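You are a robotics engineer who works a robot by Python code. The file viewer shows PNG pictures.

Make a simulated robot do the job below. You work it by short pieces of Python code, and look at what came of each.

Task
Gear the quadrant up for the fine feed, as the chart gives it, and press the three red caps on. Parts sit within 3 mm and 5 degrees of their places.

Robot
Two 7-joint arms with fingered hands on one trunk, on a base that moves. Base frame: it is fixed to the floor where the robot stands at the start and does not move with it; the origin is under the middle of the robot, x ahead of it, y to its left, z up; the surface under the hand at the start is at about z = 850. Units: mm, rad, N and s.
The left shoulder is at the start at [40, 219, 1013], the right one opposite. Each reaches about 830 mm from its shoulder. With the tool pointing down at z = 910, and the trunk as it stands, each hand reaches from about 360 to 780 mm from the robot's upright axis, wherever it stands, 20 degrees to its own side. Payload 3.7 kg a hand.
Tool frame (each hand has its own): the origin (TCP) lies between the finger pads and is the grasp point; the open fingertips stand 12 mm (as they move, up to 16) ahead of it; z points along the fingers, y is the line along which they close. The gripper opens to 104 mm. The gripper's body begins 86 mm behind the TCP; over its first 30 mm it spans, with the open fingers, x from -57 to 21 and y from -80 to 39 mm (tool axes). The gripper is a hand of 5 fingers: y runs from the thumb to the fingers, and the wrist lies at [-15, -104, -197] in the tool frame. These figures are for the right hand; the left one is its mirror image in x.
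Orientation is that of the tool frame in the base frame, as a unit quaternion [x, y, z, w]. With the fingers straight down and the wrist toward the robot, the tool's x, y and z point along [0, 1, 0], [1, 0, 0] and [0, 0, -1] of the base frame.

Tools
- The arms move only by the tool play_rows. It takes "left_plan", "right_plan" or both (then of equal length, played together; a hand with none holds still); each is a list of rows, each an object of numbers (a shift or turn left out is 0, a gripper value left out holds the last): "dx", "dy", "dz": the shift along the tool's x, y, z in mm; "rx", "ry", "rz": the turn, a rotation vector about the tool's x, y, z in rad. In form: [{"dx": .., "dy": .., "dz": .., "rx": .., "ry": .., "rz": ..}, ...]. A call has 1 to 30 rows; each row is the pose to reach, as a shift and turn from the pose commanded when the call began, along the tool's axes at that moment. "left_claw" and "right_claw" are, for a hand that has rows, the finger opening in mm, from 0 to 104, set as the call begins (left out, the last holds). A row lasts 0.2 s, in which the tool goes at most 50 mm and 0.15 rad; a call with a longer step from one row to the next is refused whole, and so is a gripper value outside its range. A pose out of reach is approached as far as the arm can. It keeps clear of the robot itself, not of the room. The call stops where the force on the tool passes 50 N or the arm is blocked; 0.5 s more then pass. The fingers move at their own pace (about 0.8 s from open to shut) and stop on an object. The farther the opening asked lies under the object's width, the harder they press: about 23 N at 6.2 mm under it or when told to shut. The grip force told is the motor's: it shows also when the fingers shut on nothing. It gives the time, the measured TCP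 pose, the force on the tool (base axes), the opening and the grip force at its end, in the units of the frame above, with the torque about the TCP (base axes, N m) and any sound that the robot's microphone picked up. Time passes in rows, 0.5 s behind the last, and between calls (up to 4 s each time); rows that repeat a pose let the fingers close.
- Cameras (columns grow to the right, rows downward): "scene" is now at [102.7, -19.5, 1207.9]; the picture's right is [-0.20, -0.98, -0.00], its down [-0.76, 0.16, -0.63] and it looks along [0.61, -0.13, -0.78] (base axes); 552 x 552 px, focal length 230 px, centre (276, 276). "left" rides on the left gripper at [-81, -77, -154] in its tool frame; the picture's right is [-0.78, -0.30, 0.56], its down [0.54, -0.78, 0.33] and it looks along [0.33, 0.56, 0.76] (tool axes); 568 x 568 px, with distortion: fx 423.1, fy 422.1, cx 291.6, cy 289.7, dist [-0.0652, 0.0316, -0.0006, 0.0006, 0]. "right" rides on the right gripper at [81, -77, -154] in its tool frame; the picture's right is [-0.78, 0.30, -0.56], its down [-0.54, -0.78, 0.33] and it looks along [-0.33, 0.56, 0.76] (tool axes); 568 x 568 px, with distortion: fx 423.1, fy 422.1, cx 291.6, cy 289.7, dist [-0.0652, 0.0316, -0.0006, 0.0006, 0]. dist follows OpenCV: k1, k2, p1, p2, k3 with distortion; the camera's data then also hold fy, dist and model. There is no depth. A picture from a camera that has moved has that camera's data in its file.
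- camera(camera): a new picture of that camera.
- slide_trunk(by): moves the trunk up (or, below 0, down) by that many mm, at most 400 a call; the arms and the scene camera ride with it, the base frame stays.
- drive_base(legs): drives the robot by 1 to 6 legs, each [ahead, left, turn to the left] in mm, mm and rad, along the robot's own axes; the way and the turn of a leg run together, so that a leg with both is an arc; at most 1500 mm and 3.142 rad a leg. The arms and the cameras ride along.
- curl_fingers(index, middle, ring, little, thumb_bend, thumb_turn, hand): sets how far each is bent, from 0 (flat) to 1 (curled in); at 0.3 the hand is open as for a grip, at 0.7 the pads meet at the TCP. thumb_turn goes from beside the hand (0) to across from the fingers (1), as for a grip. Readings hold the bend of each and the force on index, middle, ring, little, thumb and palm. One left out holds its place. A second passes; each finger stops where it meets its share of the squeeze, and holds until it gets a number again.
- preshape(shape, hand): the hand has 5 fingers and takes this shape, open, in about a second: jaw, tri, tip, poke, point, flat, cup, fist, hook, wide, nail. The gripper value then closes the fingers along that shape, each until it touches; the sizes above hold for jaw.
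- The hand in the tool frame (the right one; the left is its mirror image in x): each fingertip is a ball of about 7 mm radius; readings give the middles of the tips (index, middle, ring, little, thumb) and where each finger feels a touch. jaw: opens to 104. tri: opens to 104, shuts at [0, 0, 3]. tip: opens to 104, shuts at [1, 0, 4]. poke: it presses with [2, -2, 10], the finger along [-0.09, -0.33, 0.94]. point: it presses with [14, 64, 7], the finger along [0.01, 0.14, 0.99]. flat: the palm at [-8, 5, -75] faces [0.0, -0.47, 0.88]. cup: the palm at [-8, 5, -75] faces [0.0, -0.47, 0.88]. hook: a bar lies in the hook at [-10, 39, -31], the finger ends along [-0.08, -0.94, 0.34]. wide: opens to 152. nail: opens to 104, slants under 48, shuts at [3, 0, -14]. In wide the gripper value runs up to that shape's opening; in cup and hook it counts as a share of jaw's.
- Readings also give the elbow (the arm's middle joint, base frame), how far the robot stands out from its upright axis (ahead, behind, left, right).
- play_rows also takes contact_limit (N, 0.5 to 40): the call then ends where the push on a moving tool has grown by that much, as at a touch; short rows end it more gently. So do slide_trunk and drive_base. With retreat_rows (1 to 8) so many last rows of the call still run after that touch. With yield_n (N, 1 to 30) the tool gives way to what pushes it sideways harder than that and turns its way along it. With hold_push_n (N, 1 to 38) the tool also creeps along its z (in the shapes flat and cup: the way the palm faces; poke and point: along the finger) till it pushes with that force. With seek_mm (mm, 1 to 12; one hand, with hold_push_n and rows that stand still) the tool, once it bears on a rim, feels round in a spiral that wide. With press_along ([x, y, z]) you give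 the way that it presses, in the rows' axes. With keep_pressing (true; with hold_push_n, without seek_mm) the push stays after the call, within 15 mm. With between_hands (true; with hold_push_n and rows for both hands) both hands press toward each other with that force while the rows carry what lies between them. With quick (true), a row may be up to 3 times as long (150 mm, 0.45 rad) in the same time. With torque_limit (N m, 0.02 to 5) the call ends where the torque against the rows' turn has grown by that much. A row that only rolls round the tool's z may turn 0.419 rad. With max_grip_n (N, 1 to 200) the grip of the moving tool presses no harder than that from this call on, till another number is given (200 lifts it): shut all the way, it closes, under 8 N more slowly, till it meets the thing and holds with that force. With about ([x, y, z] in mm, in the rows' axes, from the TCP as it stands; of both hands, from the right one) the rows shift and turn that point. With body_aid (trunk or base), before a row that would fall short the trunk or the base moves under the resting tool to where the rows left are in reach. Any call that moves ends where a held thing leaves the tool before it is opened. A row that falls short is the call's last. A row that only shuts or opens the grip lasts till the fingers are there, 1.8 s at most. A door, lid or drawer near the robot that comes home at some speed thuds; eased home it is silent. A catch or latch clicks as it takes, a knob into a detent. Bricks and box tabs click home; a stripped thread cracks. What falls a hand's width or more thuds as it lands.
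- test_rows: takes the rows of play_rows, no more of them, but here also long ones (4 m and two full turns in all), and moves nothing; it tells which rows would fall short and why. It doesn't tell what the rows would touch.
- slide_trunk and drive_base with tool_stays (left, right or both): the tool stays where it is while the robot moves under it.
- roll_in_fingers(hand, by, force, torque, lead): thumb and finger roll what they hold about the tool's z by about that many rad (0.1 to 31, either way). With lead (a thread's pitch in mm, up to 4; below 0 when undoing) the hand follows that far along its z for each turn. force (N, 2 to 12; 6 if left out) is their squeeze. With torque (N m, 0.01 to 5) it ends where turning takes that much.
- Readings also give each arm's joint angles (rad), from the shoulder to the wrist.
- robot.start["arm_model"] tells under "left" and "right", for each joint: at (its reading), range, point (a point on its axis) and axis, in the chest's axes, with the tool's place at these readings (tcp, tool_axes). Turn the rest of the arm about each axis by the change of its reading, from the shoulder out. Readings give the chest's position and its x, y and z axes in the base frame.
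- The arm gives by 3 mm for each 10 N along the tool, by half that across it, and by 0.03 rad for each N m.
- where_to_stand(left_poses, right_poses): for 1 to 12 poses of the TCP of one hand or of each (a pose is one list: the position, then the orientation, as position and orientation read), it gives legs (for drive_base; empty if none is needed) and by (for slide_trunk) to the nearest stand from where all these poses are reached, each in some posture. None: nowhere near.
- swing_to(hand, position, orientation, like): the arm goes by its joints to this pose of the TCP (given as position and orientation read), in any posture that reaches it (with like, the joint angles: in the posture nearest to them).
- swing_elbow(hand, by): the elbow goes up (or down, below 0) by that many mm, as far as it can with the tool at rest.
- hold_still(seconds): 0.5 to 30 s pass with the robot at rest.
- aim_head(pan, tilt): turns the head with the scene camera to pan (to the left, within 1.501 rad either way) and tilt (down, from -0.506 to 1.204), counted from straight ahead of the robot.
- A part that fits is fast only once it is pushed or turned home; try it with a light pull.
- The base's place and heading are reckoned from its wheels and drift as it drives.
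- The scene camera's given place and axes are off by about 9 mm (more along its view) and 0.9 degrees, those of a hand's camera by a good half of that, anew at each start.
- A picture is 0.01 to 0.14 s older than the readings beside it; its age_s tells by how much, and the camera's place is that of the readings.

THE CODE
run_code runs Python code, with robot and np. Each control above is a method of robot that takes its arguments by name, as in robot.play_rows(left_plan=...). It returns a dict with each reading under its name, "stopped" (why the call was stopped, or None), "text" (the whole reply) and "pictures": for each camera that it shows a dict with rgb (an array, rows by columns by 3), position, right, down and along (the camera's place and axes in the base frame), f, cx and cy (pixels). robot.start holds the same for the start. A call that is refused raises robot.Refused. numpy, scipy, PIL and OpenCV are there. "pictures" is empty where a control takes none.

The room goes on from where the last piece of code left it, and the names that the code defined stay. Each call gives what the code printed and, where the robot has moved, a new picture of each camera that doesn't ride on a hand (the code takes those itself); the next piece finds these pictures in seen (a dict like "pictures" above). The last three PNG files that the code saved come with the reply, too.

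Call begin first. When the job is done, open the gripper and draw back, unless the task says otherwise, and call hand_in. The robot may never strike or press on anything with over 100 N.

Request:
begin()

```text
The code runs in /workdir/runs/start0.
clock: 0.0
left_position: [457.0, -20.0, 1055.1]
left_orientation: [0.707, 0.707, -0.001, -0.001]
left_ft_force: [-0.1, -0.6, -0.3]
left_wrist_torque: [0.0, 0.01, -0.02]
left_finger_gap: 103.4
left_grasp_force: 0.0
left_shape: jaw
left_bend: [0.3, 0.3, 0.3, 0.3, 0.3, 0.97]
left_finger forces: [0.0, 0.1, 0.0, 0.0, 0.0, 0.1]
left_fingertips: [[-5.3, 57.9, 2.3], [11.3, 58.8, 4.2], [28.1, 60.1, -0.3], [43.4, 57.0, -18.6], [0.1, -59.1, 2.9]]
left_joint angles: [1.939, 0.201, -1.208, 1.613, 1.3, -1.876, 1.321]
left_elbow: [335.0, 264.9, 1132.1]
right_position: [316.8, -368.3, 1078.1]
right_orientation: [0.707, 0.707, 0.001, 0.0]
right_ft_force: [1.0, 0.5, -0.4]
right_wrist_torque: [-0.01, 0.0, 0.01]
right_finger_gap: 103.6
right_grasp_force: 0.0
right_shape: jaw
right_bend: [0.3, 0.3, 0.3, 0.3, 0.3, 0.97]
right_finger forces: [0.0, 0.1, 0.0, 0.0, 0.0, 0.1]
right_fingertips: [[5.5, 57.7, 3.2], [-10.8, 59.5, 4.2], [-28.2, 59.3, 0.5], [-42.7, 57.5, -19.2], [-0.3, -59.0, 1.4]]
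right_joint angles: [0.424, 1.857, 0.412, 2.042, 1.901, -1.602, 0.565]
right_elbow: [16.8, -521.3, 1111.4]
trunk travel left (down, up): [-250.0, 221.0]
robot x, y, heading: [-1.1, -3.8, 0.001]
stands out: [533.0, 419.0, 328.0, 597.0]
chest position: [0.4, -2.5, 1011.7]
chest axes: [[1.0, 0.0, -0.0005], [0.0, 1.0, 0.0018], [0.0005, -0.0018, 1.0]]
head pan, tilt: [-0.206, 0.894]
at 0 s; pictures: scene
```

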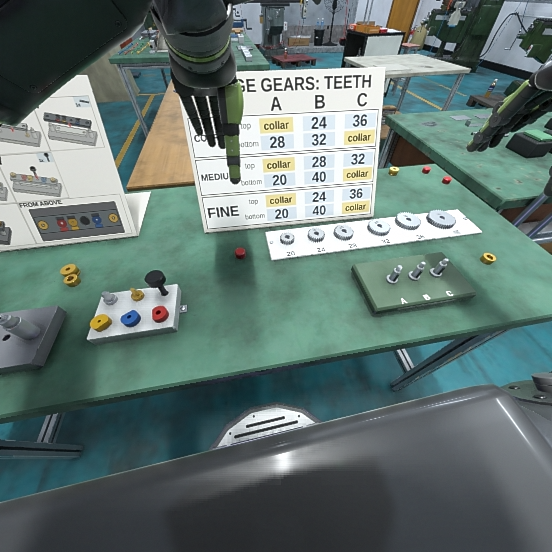

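```python
from PIL import Image
import cv2
print(robot.start.keys())
def save(p,name,scale=2,crop=None):
    im=Image.fromarray(p['rgb'])
    if crop: im=im.crop(crop)
    im=im.resize((int(im.width*scale),int(im.height*scale)),Image.LANCZOS)
    im.save(name)
p=robot.start['pictures']['scene']
print({k:v for k,v in p.items() if k!='rgb'})
save(p,'s.png',2.5)
l=robot.camera(camera='left'); r=robot.camera(camera='right')
print(l['text'])
save(l['pictures']['left'],'l.png',1.5);save(r['pictures']['right'],'r.png',1.5)
print({k:v for k,v in r['pictures']['right'].items() if k!='rgb'})
print(robot.start['arm_model'])
```

```text
dict_keys(['stopped', 'text', 'clock', 'left_position', 'left_orientation', 'left_ft_force', 'left_wrist_torque', 'left_finger_gap', 'left_grasp_force', 'left_shape', 'left_bend', 'left_finger forces', 'left_fingertips', 'left_joint angles', 'left_elbow', 'right_position', 'right_orientation', 'right_ft_force', 'right_wrist_torque', 'right_finger_gap', 'right_grasp_force', 'right_shape', 'right_bend', 'right_finger forces', 'right_fingertips', 'right_joint angles', 'right_elbow', 'trunk travel left (down, up)', 'robot x, y, heading', 'stands out', 'chest position', 'chest axes', 'head pan, tilt', 'pictures', 'arm_model'])
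{'position': array([ 102.7,  -19.5, 1207.9]), 'right': array([-0.205 , -0.9788, -0.0017]), 'down': array([-0.7631,  0.1609, -0.626 ]), 'along': array([ 0.613 , -0.127 , -0.7798]), 'f': 230.2, 'cx': 276.0, 'cy': 276.0, 'age_s': 0.086}
taken
{'position': array([ 240.1, -285.6, 1232.6]), 'right': array([ 0.2973, -0.7773,  0.5545]), 'down': array([-0.7775, -0.5341, -0.3318]), 'along': array([ 0.5542, -0.3325, -0.7632]), 'f': 423.1, 'cx': 291.6, 'cy': 289.7, 'fy': 422.1, 'dist': array([-0.0652,  0.0316, -0.0006,  0.0006,  0.    ]), 'model': 'radial', 'age_s': 0.075}
{'left': {'at': [1.93941, 0.20089, -1.20724, 1.61181, 1.2994, -1.8771, 1.32104], 'range': [[-1.15192, 2.96706], [-0.40143, 2.56563], [-2.56563, 2.56563], [0.03491, 2.51327], [-2.86234, 2.86234], [-2.00713, 2.00713], [-3.00197, 3.00197]], 'point': [[39.5, 152.5, 0.3], [39.5, 221.0, 0.2], [126.5, 240.1, 33.8], [330.3, 266.2, 120.2], [349.4, 183.0, 163.8], [351.0, -0.7, 240.6], [384.1, -0.8, 196.6]], 'axis': [[0.0, -1.0, 0.0018], [-0.3607, 0.0017, 0.9327], [-0.9139, -0.2002, -0.3531], [0.4033, -0.35, -0.8455], [-0.0081, 0.9226, -0.3858], [-0.7734, -0.2503, -0.5824], [-0.6019, 0.0018, 0.7986]], 'slides': [False, False, False, False, False, False, False], 'tcp': [455.5, -16.2, 43.4], 'tool_axes': [[-0.0015, 1.0, -0.0034], [1.0, 0.0015, 0.0001], [0.0001, -0.0034, -1.0]]}, 'right': {'at': [0.42464, 1.85755, 0.41242, 2.04134, 1.90136, -1.60134, 0.56531], 'range': [[-1.15192, 2.96706], [-0.40143, 2.56563], [-2.56563, 2.56563], [0.03491, 2.51327], [-2.86234, 2.86234], [-2.00713, 2.00713], [-3.00197, 3.00197]], 'point': [[39.5, -148.8, 0.9], [39.5, -217.3, 1.0], [28.4, -308.5, 25.7], [16.0, -519.1, 97.9], [81.5, -484.8, 158.9], [212.0, -377.9, 264.6], [245.1, -378.1, 220.7]], 'axis': [[0.0, -1.0, 0.0018], [-0.911, -0.0008, -0.4124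], [-0.1167, -0.9587, 0.2595], [-0.7276, 0.2603, 0.6347], [0.6554, 0.5368, 0.5312], [0.4277, -0.8436, 0.3248], [0.6022, -0.0021, -0.7984]], 'slides': [False, False, False, False, False, False, False], 'tcp': [316.5, -363.5, 67.4], 'tool_axes': [[0.0, 1.0, -0.0027], [1.0, 0.0, 0.0004], [0.0004, -0.0027, -1.0]]}}
at 0 s; pictures: s.png, l.png, r.png
```

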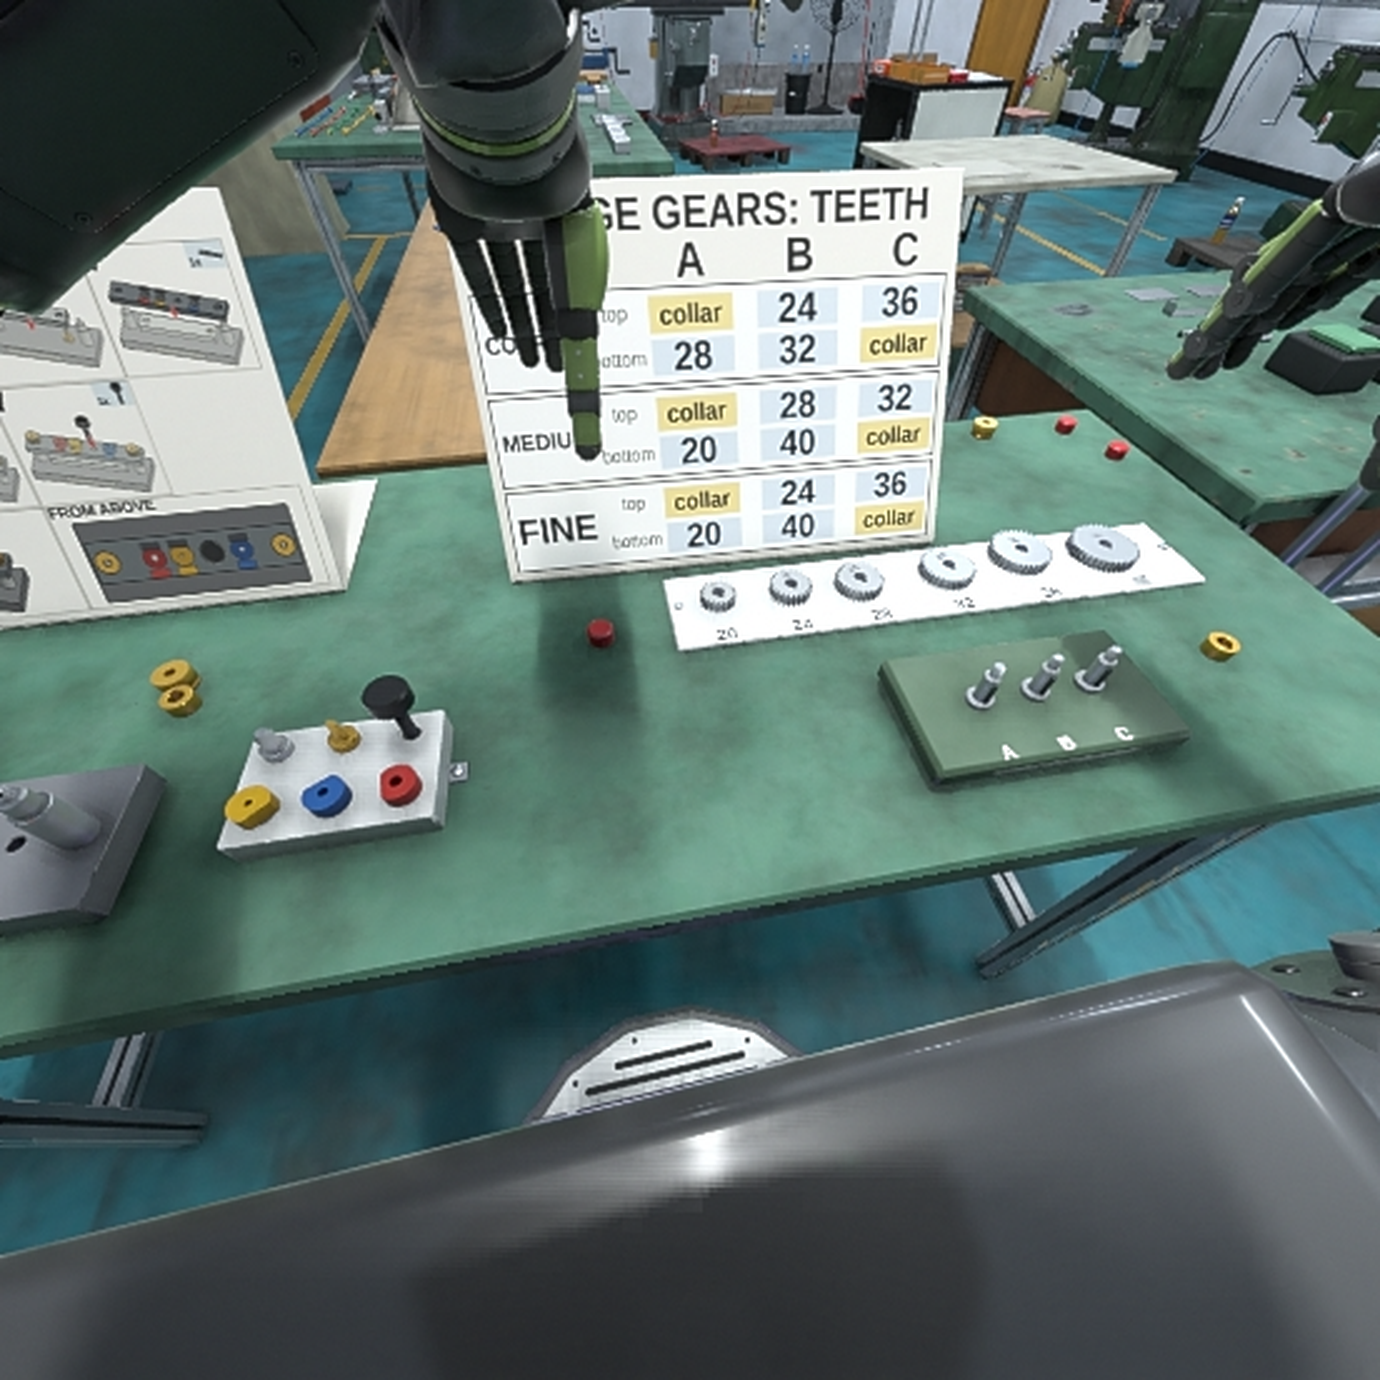

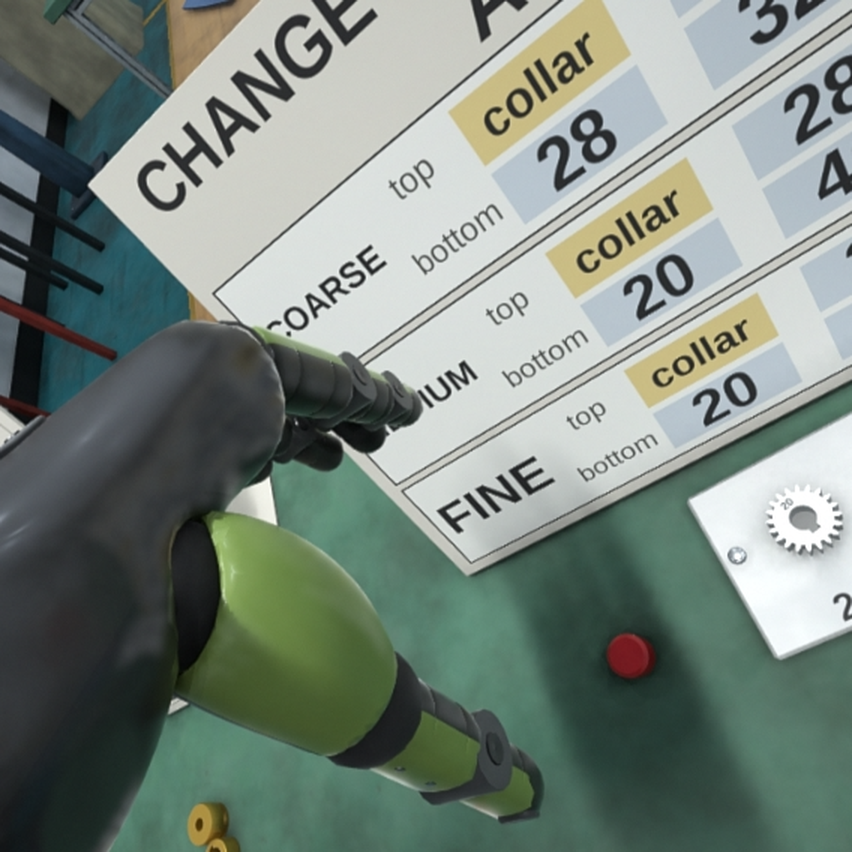

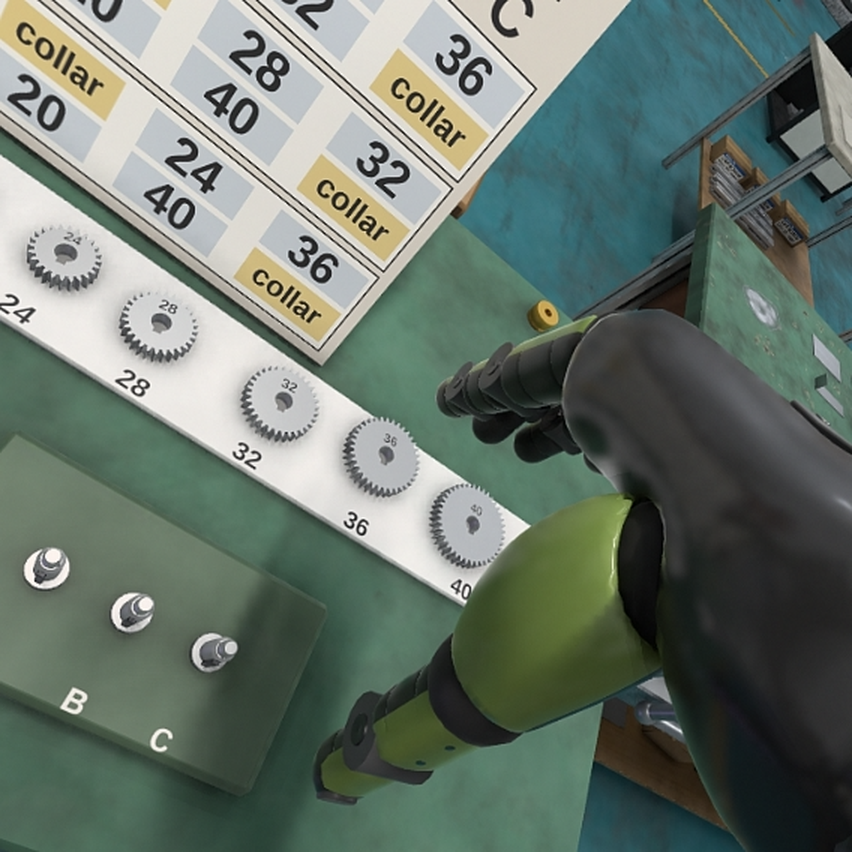

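```python
from scipy.spatial.transform import Rotation as Rot
import json, math
np.set_printoptions(precision=2,suppress=True,linewidth=150)
def KD(p):
    K=np.array([[p['f'],0,p['cx']],[0,p.get('fy',p['f']),p['cy']],[0,0,1.]])
    return K,np.array(p.get('dist',np.zeros(5)),float)
def camR(p):
    M=np.array([p['right'],p['down'],p['along']],float).T
    u,s,vt=np.linalg.svd(M); return u@vt
def ray(p,uv):
    K,D=KD(p)
    x=cv2.undistortPoints(np.array(uv,float).reshape(-1,1,2),K,D).reshape(-1,2)
    d=np.c_[x,np.ones(len(x))]@camR(p).T
    return d/np.linalg.norm(d,axis=1)[:,None]
def onz(p,uv,z):
    d=ray(p,uv); o=np.array(p['position'],float)
    r=o+d*((z-o[2])/d[:,2])[:,None]
    return r[0] if len(r)==1 else r
def proj(p,X):
    K,D=KD(p)
    X=np.array(X,float).reshape(-1,3)
    c=(X-np.array(p['position']))@camR(p)
    uv,_=cv2.projectPoints(c,np.zeros(3),np.zeros(3),K,D)
    uv=uv.reshape(-1,2)
    return uv[0] if len(uv)==1 else uv
ps=robot.start['pictures']['scene']
for n,uv,z in [('g20',(718,594),860),('g24',(790,584),860),('g28',(858,577),860),('g32',(946,565),860),('g36',(1020,549),860),('g40',(1103,546),860),('cap1',(600,630),860),('cap2',(1065,423),860),('cap3',(1116,448),860),('col1',(1220,643),860),('col2',(985,425),860),('A',(981,699),865),('B',(1037,690),865),('C',(1091,682),865),('chartL',(513,582),850),('chartR',(933,541),850),('y1',(174,672),860),('y2',(179,697),860),('tabl',(0,1035),850),('tabr',(1379,790),850),('tabbr',(1100,410),850)]:
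    print(n,onz(ps,np.array(uv)/2.5,z))
pr=r['pictures']['right']
for n,uv,z in [('g24',(64,254),860),('g28',(160,322),860),('g32',(283,401),860),('g36',(386,455),860),('g40',(473,524),860),('col2',(545,314),860),('A',(46,568),865),('B',(132,612),865),('C',(212,652),865),('chartR',(323,364),850)]:
    print(n,onz(pr,np.array(uv)/1.5,z))
save(pr,'r.png',7,(0,340,190,470))
save(pr,'r2.png',4,(0,130,360,400))
```

```text
g20 [ 478.83 -123.27  860.  ]
g24 [ 478.38 -190.47  860.  ]
g28 [ 474.71 -254.64  860.  ]
g32 [ 473.76 -341.89  860.  ]
g36 [ 481.07 -422.98  860.  ]
g40 [ 468.65 -504.05  860.  ]
cap1 [455.61 -14.98 860.  ]
cap2 [ 693.82 -614.87  860.  ]
cap3 [ 628.13 -637.01  860.  ]
col1 [ 334.48 -515.68  860.  ]
col2 [ 709.75 -516.02  860.  ]
A [ 318.47 -288.19  865.  ]
B [ 317.61 -334.43  865.  ]
C [ 316.15 -379.68  865.  ]
chartL [545.72  58.28 850.  ]
chartR [ 521.66 -356.26  850.  ]
y1 [478.99 322.35 860.  ]
y2 [450.5  309.85 860.  ]
tabl [227.26 335.26 850.  ]
tabr [ 197.13 -530.18  850.  ]
tabbr [ 732.3  -697.47  850.  ]
g24 [ 464.2  -176.96  860.  ]
g28 [ 460.85 -243.12  860.  ]
g32 [ 461.22 -333.88  860.  ]
g36 [ 469.85 -416.09  860.  ]
g40 [ 460.5  -501.67  860.  ]
col2 [ 703.7 -508.8  860. ]
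A [ 301.54 -272.17  865.  ]
B [ 300.63 -319.38  865.  ]
C [ 299.91 -366.82  865.  ]
chartR [ 512.   -346.84  850.  ]
at 0 s; pictures: r.png, r2.png
```

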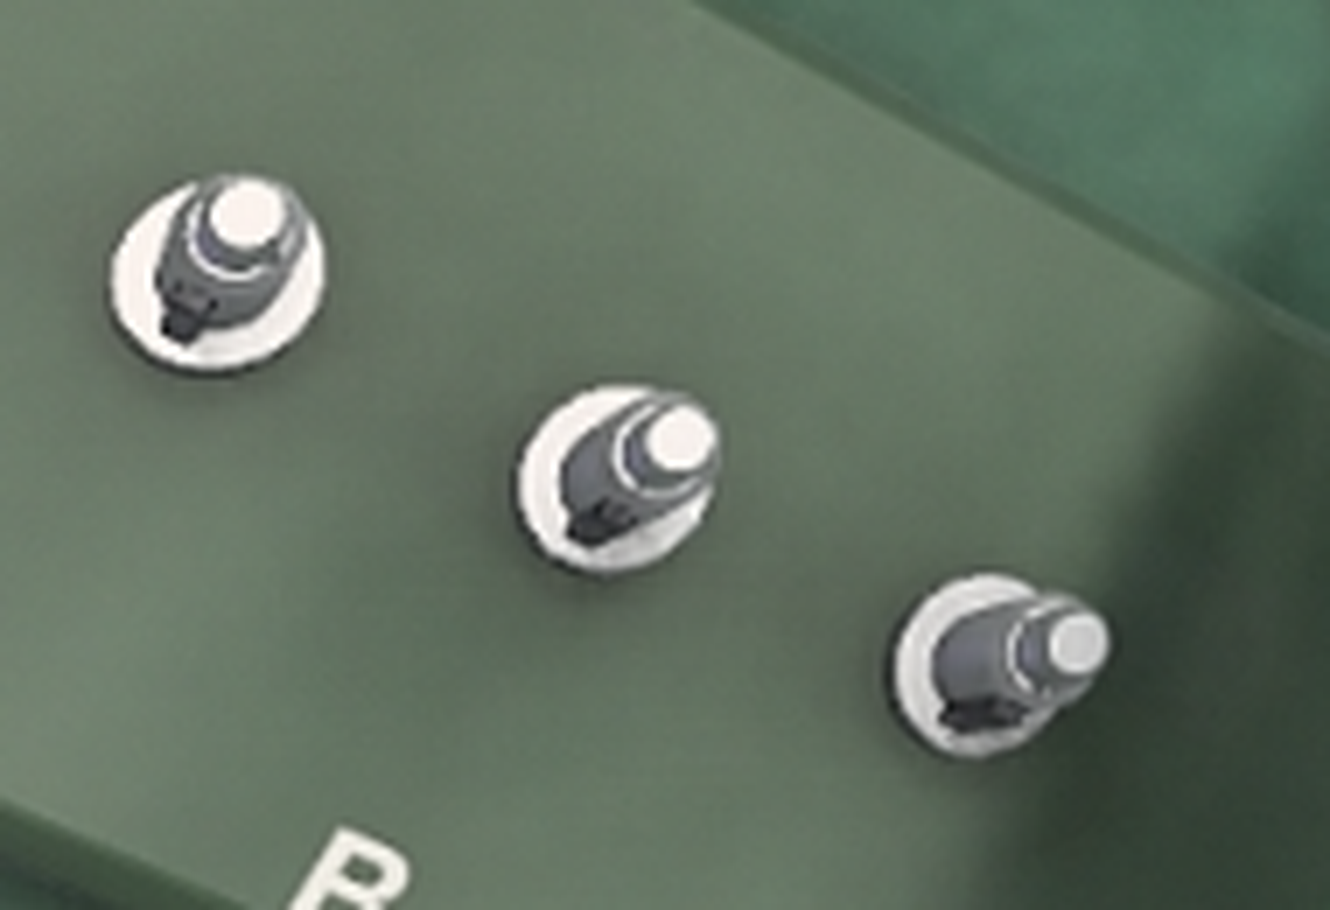

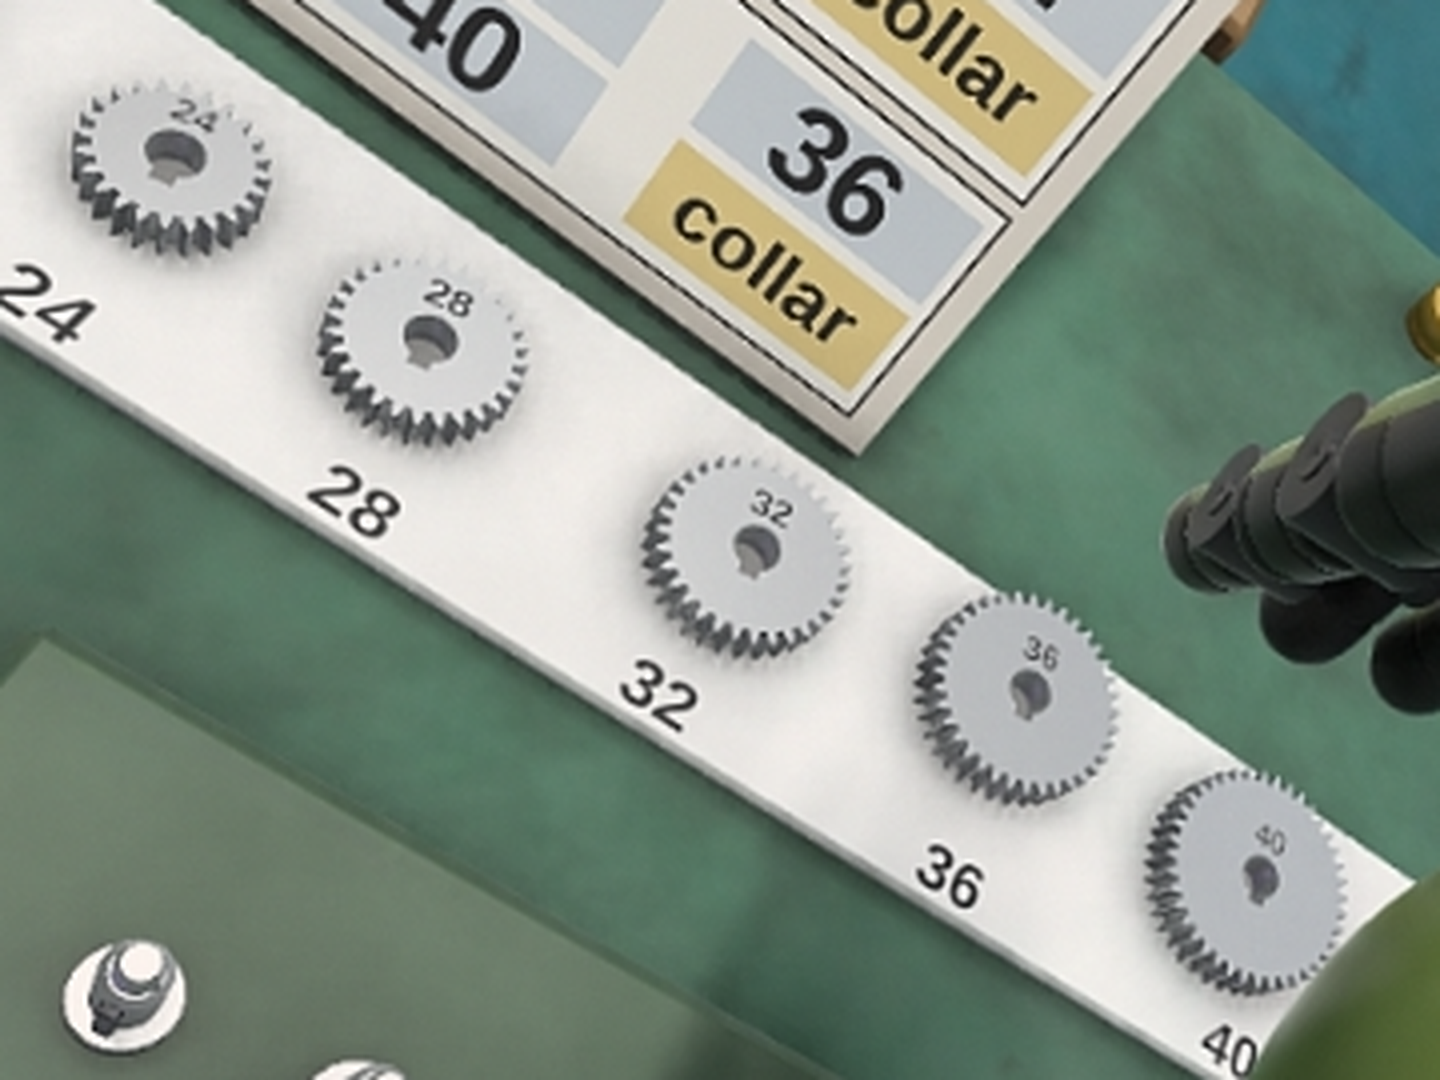

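```python
R0=np.array([[0,1,0],[1,0,0],[0,0,-1.]]).T
def Ryaw(a): return Rot.from_euler('z',a,degrees=True).as_matrix()@R0
def pose(p,R): return [float(v) for v in p]+[float(v) for v in Rot.from_matrix(R).as_quat()]
def ws(lst,left=None):
    try:
        kw={}
        if lst: kw['right_poses']=lst
        if left: kw['left_poses']=left
        o=robot.where_to_stand(**kw); print(o['text'])
    except robot.Refused as e: print('ref',e)
near=[pose(p,R0) for p in [(305,-275,880),(305,-370,880),(305,-275,960),(470,-115,865),(465,-500,865),(325,-510,862)]]
ws(near)
ws([pose((450,-10,862),R0)])
ws([pose((450,-10,862),Ryaw(40))])
far=[pose(p,Ryaw(-30)) for p in [(705,-510,862),(690,-610,862),(625,-635,862)]]
ws(far)
ws(far+near)
ws(None,[pose((450,-10,862),R0)])
```

```text
legs: []
by: -100.0
legs: []
by: 100.0
legs: []
by: 0.0
legs: [[150.0, -75.0, 0.0]]
by: 100.0
legs: [[0.0, -300.0, 0.0], [0.0, 0.0, 1.047]]
by: -200.0
legs: []
by: 0.0
at 0 s; pictures: scene
```

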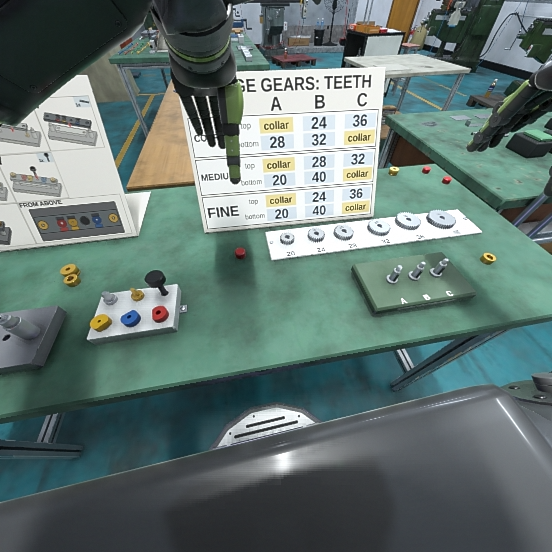

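```python
S={'last':robot.start}
CMD={h:(np.array(robot.start[h+'_position'],float),Rot.from_quat(robot.start[h+'_orientation']).as_matrix()) for h in('left','right')}
def meas(h='right',o=None):
    o=o or S['last']
    return np.array(o[h+'_position'],float),Rot.from_quat(o[h+'_orientation']).as_matrix()
def rowto(c,p,R):
    d=c[1].T@(np.array(p,float)-c[0]); rv=Rot.from_matrix(c[1].T@R).as_rotvec()
    return dict(dx=float(d[0]),dy=float(d[1]),dz=float(d[2]),rx=float(rv[0]),ry=float(rv[1]),rz=float(rv[2]))
def test(wps,h='right',v=True):
    rows=[rowto(CMD[h],p,R) for p,R in wps]
    o=robot.test_rows(**{h+'_plan':rows})
    if v: print(o['text'])
    return o
for p in [(305,-275,880),(305,-370,880),(305,-275,960),(470,-115,865),(465,-500,865),(325,-510,862),(450,-10,862)]:
    for a in (-30,0,30,60):
        print(p,a,end=': ')
        o=test([((p[0],p[1],1000),Ryaw(a)),(p,Ryaw(a))])
print(o.keys())
```

```text
275, 880) 0: right hand would fall short: row 2 (row 2: joint 4 at its end (1 is at the shoulder); short by 82.0 mm and 0.0 rad; the last pose is in reach with the trunk moved by -100.0 mm; with body_aid the robot looks for a place from which the rows are in reach)
right fingertips at the last pose, as now bent (base frame): [[363.0, -267.0, 877.0], [364.0, -284.0, 876.0], [364.0, -301.0, 880.0], [362.0, -316.0, 900.0], [246.0, -273.0, 879.0]]
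(305, -275, 880) 30: every row is in reach
right fingertips at the last pose, as now bent (base frame): [[352.0, -239.0, 877.0], [362.0, -253.0, 876.0], [370.0, -268.0, 880.0], [376.0, -282.0, 899.0], [254.0, -303.0, 879.0]]
(305, -275, 880) 60: every row is in reach
right fingertips at the last pose, as now bent (base frame): [[329.0, -220.0, 877.0], [344.0, -228.0, 876.0], [359.0, -236.0, 880.0], [371.0, -245.0, 899.0], [275.0, -324.0, 879.0]]
(305, -370, 880) -30: right hand would fall short: row 2 (row 2: joint 4 at its end (1 is at the shoulder); short by 46.0 mm and 0.0 rad; the last pose is in reach with the trunk moved by -50.0 mm; with body_aid the robot looks for a place from which the rows are in reach)
right fingertips at the last pose, as now bent (base frame): [[358.0, -392.0, 878.0], [351.0, -407.0, 877.0], [342.0, -422.0, 881.0], [333.0, -434.0, 900.0], [254.0, -339.0, 879.0]]
(305, -370, 880) 0: every row is in reach
right fingertips at the last pose, as now bent (base frame): [[363.0, -362.0, 878.0], [364.0, -379.0, 877.0], [364.0, -396.0, 881.0], [362.0, -411.0, 900.0], [246.0, -368.0, 879.0]]
(305, -370, 880) 30: every row is in reach
right fingertips at the last pose, as now bent (base frame): [[352.0, -334.0, 878.0], [362.0, -348.0, 877.0], [370.0, -363.0, 881.0], [376.0, -377.0, 900.0], [254.0, -398.0, 879.0]]
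(305, -370, 880) 60: every row is in reach
right fingertips at the last pose, as now bent (base frame): [[329.0, -315.0, 878.0], [344.0, -323.0, 877.0], [359.0, -331.0, 880.0], [371.0, -340.0, 899.0], [275.0, -419.0, 879.0]]
(305, -275, 960) -30: right hand would fall short: row 2 (row 2: joint 4 at its end (1 is at the shoulder); short by 10.0 mm and 0.0 rad; the last pose is in reach with the trunk moved by -50.0 mm; with body_aid the robot looks for a place from which the rows are in reach)
right fingertips at the last pose, as now bent (base frame): [[358.0, -297.0, 957.0], [351.0, -312.0, 957.0], [342.0, -327.0, 961.0], [333.0, -339.0, 980.0], [254.0, -244.0, 959.0]]
(305, -275, 960) 0: every row is in reach
right fingertips at the last pose, as now bent (base frame): [[363.0, -267.0, 957.0], [364.0, -284.0, 956.0], [364.0, -301.0, 960.0], [362.0, -316.0, 980.0], [246.0, -273.0, 959.0]]
(305, -275, 960) 30: every row is in reach
right fingertips at the last pose, as now bent (base frame): [[352.0, -239.0, 957.0], [362.0, -253.0, 956.0], [370.0, -268.0, 960.0], [376.0, -282.0, 979.0], [254.0, -303.0, 959.0]]
(305, -275, 960) 60: every row is in reach
right fingertips at the last pose, as now bent (base frame): [[329.0, -220.0, 957.0], [344.0, -228.0, 956.0], [359.0, -236.0, 960.0], [371.0, -245.0, 979.0], [276.0, -324.0, 959.0]]
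(470, -115, 865) -30: right hand would fall short: row 1, 2 (row 1: joint 2 at its end (1 is at the shoulder); short by 27.0 mm and 0.035 rad; another posture of the arm reaches the last pose; with body_aid the robot looks for a place from which the rows are in reach)
right fingertips at the last pose, as now bent (base frame): [[523.0, -137.0, 862.0], [516.0, -152.0, 861.0], [507.0, -167.0, 865.0], [498.0, -179.0, 884.0], [419.0, -84.0, 863.0]]
(470, -115, 865) 0: every row is in reach
right fingertips at the last pose, as now bent (base frame): [[528.0, -107.0, 862.0], [529.0, -124.0, 861.0], [529.0, -141.0, 865.0], [527.0, -156.0, 884.0], [411.0, -113.0, 863.0]]
(470, -115, 865) 30: every row is in reach
right fingertips at the last pose, as now bent (base frame): [[517.0, -79.0, 862.0], [527.0, -93.0, 861.0], [535.0, -108.0, 865.0], [541.0, -122.0, 884.0], [419.0, -143.0, 863.0]]
(470, -115, 865) 60: every row is in reach
right fingertips at the last pose, as now bent (base frame): [[494.0, -60.0, 862.0], [509.0, -68.0, 861.0], [524.0, -76.0, 865.0], [536.0, -85.0, 884.0], [440.0, -164.0, 863.0]]
(465, -500, 865) -30: every row is in reach
right fingertips at the last pose, as now bent (base frame): [[518.0, -522.0, 863.0], [511.0, -537.0, 862.0], [502.0, -552.0, 866.0], [493.0, -564.0, 885.0], [414.0, -469.0, 864.0]]
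(465, -500, 865) 0: every row is in reach
right fingertips at the last pose, as now bent (base frame): [[523.0, -492.0, 863.0], [524.0, -509.0, 862.0], [524.0, -526.0, 866.0], [522.0, -541.0, 885.0], [406.0, -498.0, 864.0]]
(465, -500, 865) 30: every row is in reach
right fingertips at the last pose, as now bent (base frame): [[512.0, -464.0, 863.0], [522.0, -478.0, 862.0], [530.0, -493.0, 866.0], [536.0, -507.0, 885.0], [414.0, -528.0, 864.0]]
(465, -500, 865) 60: every row is in reach
right fingertips at the last pose, as now bent (base frame): [[489.0, -445.0, 863.0], [504.0, -453.0, 861.0], [519.0, -461.0, 865.0], [531.0, -470.0, 884.0], [435.0, -549.0, 864.0]]
(325, -510, 862) -30: every row is in reach
right fingertips at the last pose, as now bent (base frame): [[378.0, -532.0, 860.0], [371.0, -547.0, 859.0], [362.0, -562.0, 863.0], [353.0, -574.0, 882.0], [274.0, -479.0, 861.0]]
(325, -510, 862) 0: every row is in reach
right fingertips at the last pose, as now bent (base frame): [[383.0, -502.0, 860.0], [384.0, -519.0, 859.0], [384.0, -536.0, 863.0], [382.0, -551.0, 882.0], [266.0, -508.0, 861.0]]
(325, -510, 862) 30: every row is in reach
right fingertips at the last pose, as now bent (base frame): [[372.0, -474.0, 860.0], [382.0, -488.0, 859.0], [390.0, -503.0, 863.0], [396.0, -517.0, 882.0], [274.0, -538.0, 861.0]]
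(325, -510, 862) 60: every row is in reach
right fingertips at the last pose, as now bent (base frame): [[349.0, -455.0, 860.0], [364.0, -463.0, 859.0], [379.0, -471.0, 863.0], [391.0, -480.0, 882.0], [295.0, -559.0, 861.0]]
(450, -10, 862) -30: right hand would fall short: row 1, 2 (row 1: joint 2 at its end (1 is at the shoulder); short by 117.0 mm and 0.157 rad; the last pose is in reach with the trunk moved by -50.0 mm; with body_aid the robot looks for a place from which the rows are in reach)
right fingertips at the last pose, as now bent (base frame): [[503.0, -32.0, 859.0], [496.0, -47.0, 858.0], [487.0, -62.0, 862.0], [478.0, -74.0, 881.0], [399.0, 21.0, 860.0]]
(450, -10, 862) 0: right hand would fall short: row 1, 2 (row 1: joint 2 at its end (1 is at the shoulder); short by 76.0 mm and 0.0 rad; the last pose is in reach with the trunk moved by 50.0 mm; with body_aid the robot looks for a place from which the rows are in reach)
right fingertips at the last pose, as now bent (base frame): [[508.0, -2.0, 859.0], [509.0, -19.0, 858.0], [509.0, -36.0, 862.0], [507.0, -51.0, 881.0], [391.0, -8.0, 860.0]]
(450, -10, 862) 30: right hand would fall short: row 1, 2 (row 1: joint 2 at its end (1 is at the shoulder); short by 29.0 mm and 0.035 rad; another posture of the arm reaches the last pose; with body_aid the robot looks for a place from which the rows are in reach)
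right fingertips at the last pose, as now bent (base frame): [[497.0, 26.0, 859.0], [507.0, 12.0, 858.0], [515.0, -3.0, 862.0], [521.0, -17.0, 881.0], [399.0, -38.0, 860.0]]
(450, -10, 862) 60: right hand would fall short: row 1, 2 (row 1: joint 1, 2 at its end (1 is at the shoulder); short by 11.0 mm and 0.035 rad; another posture of the arm reaches the last pose; with body_aid the robot looks for a place from which the rows are in reach)
right fingertips at the last pose, as now bent (base frame): [[474.0, 45.0, 859.0], [489.0, 37.0, 858.0], [504.0, 29.0, 862.0], [516.0, 20.0, 881.0], [420.0, -59.0, 860.0]]
dict_keys(['stopped', 'text', 'right hand would fall short', 'right fingertips at the last pose, as now bent (base frame)', 'pictures'])
at 0 s; pictures: scene
```

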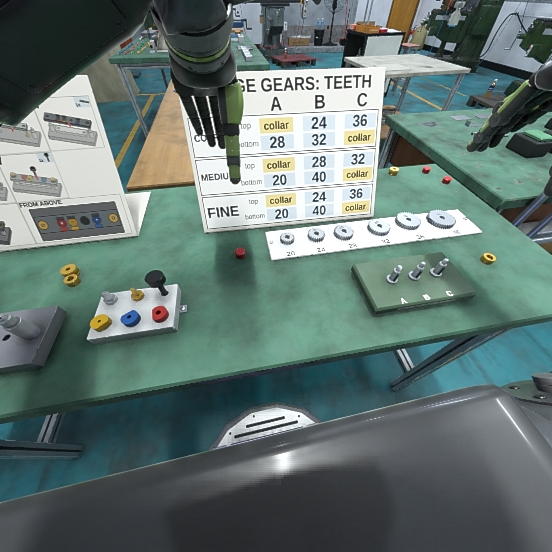

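```python
import pickle,time
def upd(o):
    if 'right_position' in o: S['last']=o
    return o
def brief(o,h='right'):
    s=f"t={o.get('clock')} stop={o['stopped']} p={o[h+'_position']} q={o[h+'_orientation']} F={o[h+'_ft_force']} T={o[h+'_wrist_torque']} gap={o[h+'_finger_gap']} grip={o[h+'_grasp_force']} ff={o.get(h+'_finger forces')}"
    known=set(robot.start.keys())
    for k,v in o.items():
        if k not in known: s+=f"\n   {k}: {v}"
    print(s)
def play(rows,h='right',claw=None,v=True,**kw):
    a={h+'_plan':rows}
    if claw is not None: a[h+'_claw']=float(claw)
    o=upd(robot.play_rows(**a,**kw))
    if v: brief(o,h)
    return o
def mkrows(c,p,R,step=30,rstep=0.1,hold=0):
    r=rowto(c,p,R)
    d=np.linalg.norm([r['dx'],r['dy'],r['dz']]); a=np.linalg.norm([r['rx'],r['ry'],r['rz']])
    n=max(1,int(math.ceil(max(d/step,a/rstep))))
    rows=[{k:v*(i+1)/n for k,v in r.items()} for i in range(n)]
    return rows+[dict(r)]*hold
def move(p,R=None,h='right',step=30,rstep=0.1,hold=1,claw=None,v=True,**kw):
    c=meas(h)
    if R is None: R=c[1]
    rows=mkrows(c,p,R,step,rstep,hold)
    while len(rows)>30:
        o=play(rows[:25],h,claw,v,**kw)
        if o['stopped']: return o
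        rows=mkrows(meas(h),p,R,step,rstep,hold)
    return play(rows,h,claw,v,**kw)
def rel(d,h='right',step=30,hold=1,claw=None,yaw=0,v=True,**kw):
    c=meas(h)
    return move(c[0]+np.array(d,float),Rot.from_euler('z',yaw,degrees=True).as_matrix()@c[1],h,step,0.1,hold,claw,v,**kw)
PICS=[]
def snap(h='right',name=None,scale=2):
    o=robot.camera(camera=h); p=o['pictures'][h]
    if h!='scene':
        p['tool']=meas(h); p['tips']=S['last'][h+'_fingertips']
    p['h']=h
    PICS.append(p); p['id']=len(PICS)-1
    if name: save(p,name,scale)
    print('pic',p['id'],h,p['position'])
    return p
o=move((330,230,1080),R0,'left')
print(o['text'])
print(onz(ps,np.array((985,972))/2.5,20),onz(ps,np.array((205,1125))/2.5,20),onz(ps,np.array((675,1012))/2.5,250))
move((350,-360,1000),R0)
p=snap('right','r.png')
```

```text
t=3.2 stop=None p=[328.7, 228.6, 1078.2] q=[0.707, 0.707, 0.001, -0.001] F=[0.0, -0.4, -1.3] T=[0.02, 0.0, 0.01] gap=103.5 grip=0.1 ff=[0.1, 0.0, 0.0, 0.0, 0.0, 0.0]
   left joints allow a turn about the tool's z of: [2.443, -2.094]
clock: 3.2
left_position: [328.7, 228.6, 1078.2]
left_orientation: [0.707, 0.707, 0.001, -0.001]
left_ft_force: [0.0, -0.4, -1.3]
left_wrist_torque: [0.02, 0.0, 0.01]
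left_finger_gap: 103.5
left_grasp_force: 0.1
left_shape: jaw
left_bend: [0.3, 0.3, 0.3, 0.3, 0.3, 0.97]
left_finger forces: [0.1, 0.0, 0.0, 0.0, 0.0, 0.0]
left_fingertips: [[-5.3, 57.9, 2.3], [11.3, 58.8, 4.2], [28.1, 60.1, -0.3], [43.4, 57.0, -18.6], [0.1, -59.1, 2.9]]
left_joint angles: [2.283, 1.073, -1.278, 2.162, 1.799, -1.843, 1.127]
left_elbow: [162.4, 489.7, 1127.8]
right_position: [316.2, -367.5, 1076.8]
right_orientation: [0.707, 0.707, 0.001, 0.0]
right_ft_force: [-0.3, 1.0, -0.5]
right_wrist_torque: [-0.03, 0.01, 0.01]
right_finger_gap: 103.6
right_grasp_force: 0.0
right_shape: jaw
right_bend: [0.3, 0.3, 0.3, 0.3, 0.3, 0.97]
right_finger forces: [0.1, 0.0, 0.0, 0.0, 0.0, 0.0]
right_fingertips: [[5.5, 57.7, 3.2], [-10.8, 59.5, 4.2], [-28.2, 59.3, 0.5], [-42.7, 57.5, -19.2], [-0.3, -59.0, 1.4]]
right_joint angles: [0.429, 1.852, 0.41, 2.042, 1.899, -1.606, 0.564]
right_elbow: [14.5, -521.8, 1107.9]
left joints allow a turn about the tool's z of: [2.443, -2.094]
trunk travel left (down, up): [-250.0, 221.0]
robot x, y, heading: [-1.1, -3.8, 0.001]
stands out: [404.0, 420.0, 557.0, 596.0]
chest position: [0.4, 0.0, 1013.0]
chest axes: [[1.0, 0.0, 0.0004], [0.0, 1.0, 0.0005], [-0.0004, -0.0005, 1.0]]
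head pan, tilt: [-0.206, 0.894]
[ 249.09 -620.18   20.  ] [301.03 758.28  20.  ] [264.93 -29.23 250.  ]
t=4.8 stop=None p=[351.0, -359.5, 1002.9] q=[0.707, 0.707, 0.001, 0.0] F=[-0.4, 0.7, 0.3] T=[-0.05, 0.03, 0.03] gap=104.0 grip=0.0 ff=[0.1, 0.1, 0.0, 0.0, 0.0, 0.0]
   right joints allow a turn about the tool's z of: [2.618, -3.316]
pic 0 right [ 273.  -277.2 1157.2]
at 5 s; pictures: scene, r.png
```

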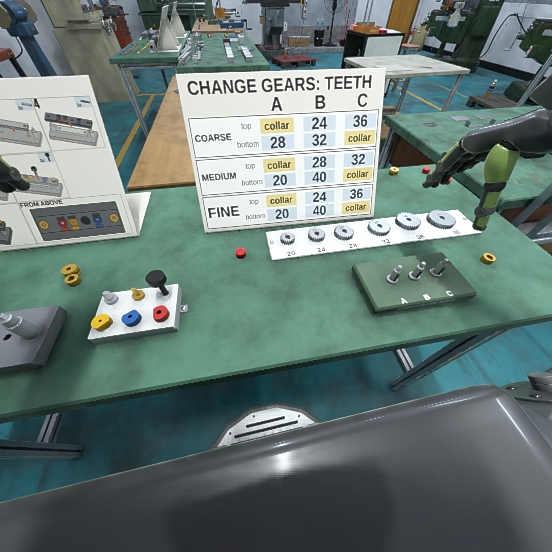

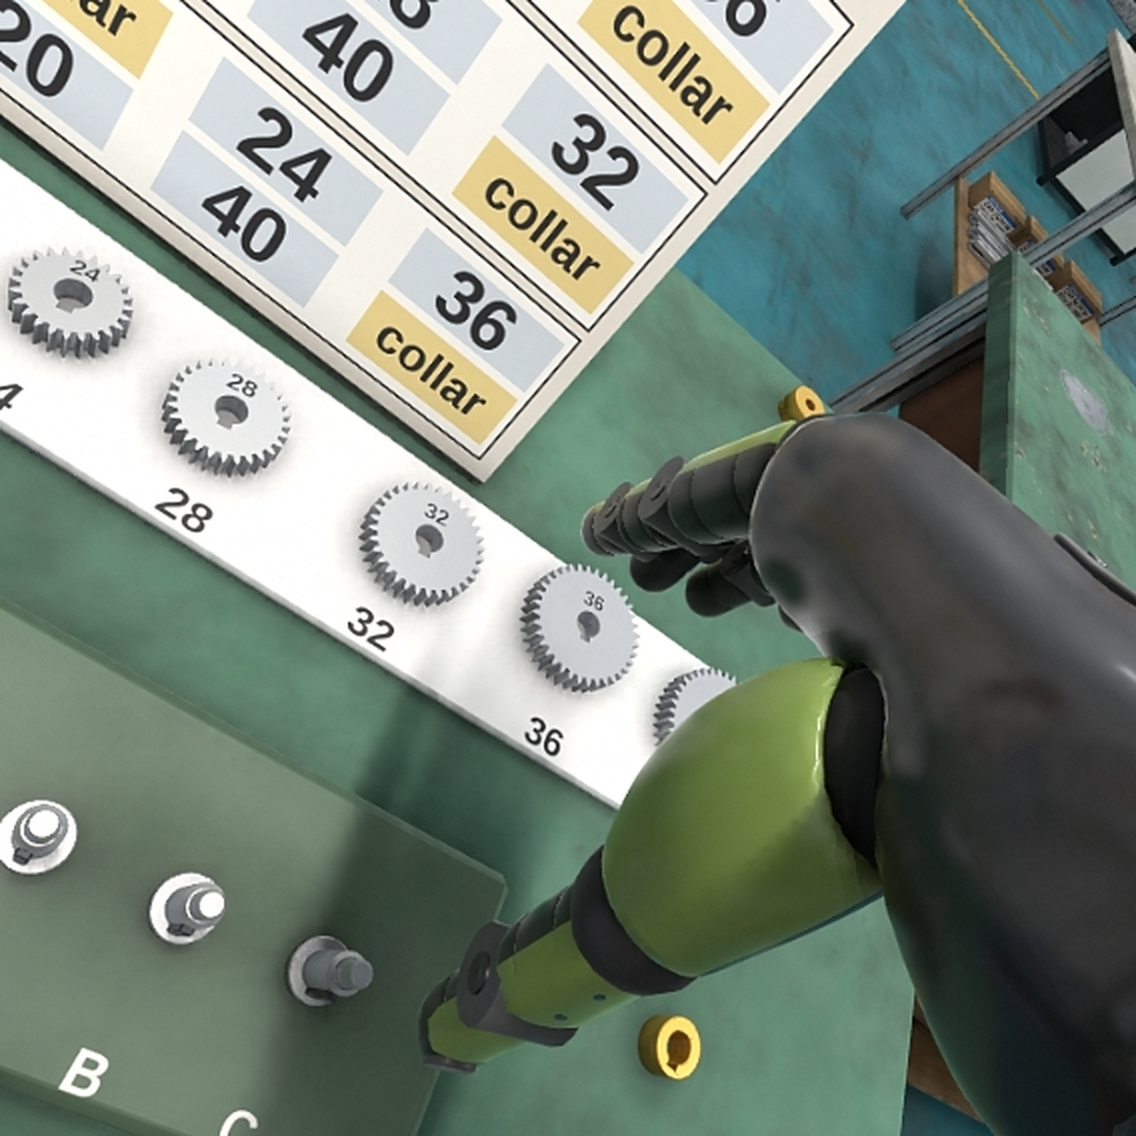

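```python
move((400,380,1010),R0,'left')
p=snap('left','l.png')
save(PICS[0],'r.png',8,(300,490,370,560))
```

```text
t=7.2 stop=None p=[400.9, 383.3, 1011.6] q=[0.707, 0.707, 0.0, 0.0] F=[0.4, -0.8, -0.1] T=[0.04, -0.03, 0.0] gap=103.5 grip=0.0 ff=[0.0, 0.0, 0.0, 0.0, 0.0, 0.0]
   left joints allow a turn about the tool's z of: [1.92, -2.094]
pic 1 left [ 324.9  301.9 1165.1]
at 7 s; pictures: scene, l.png, r.png
```

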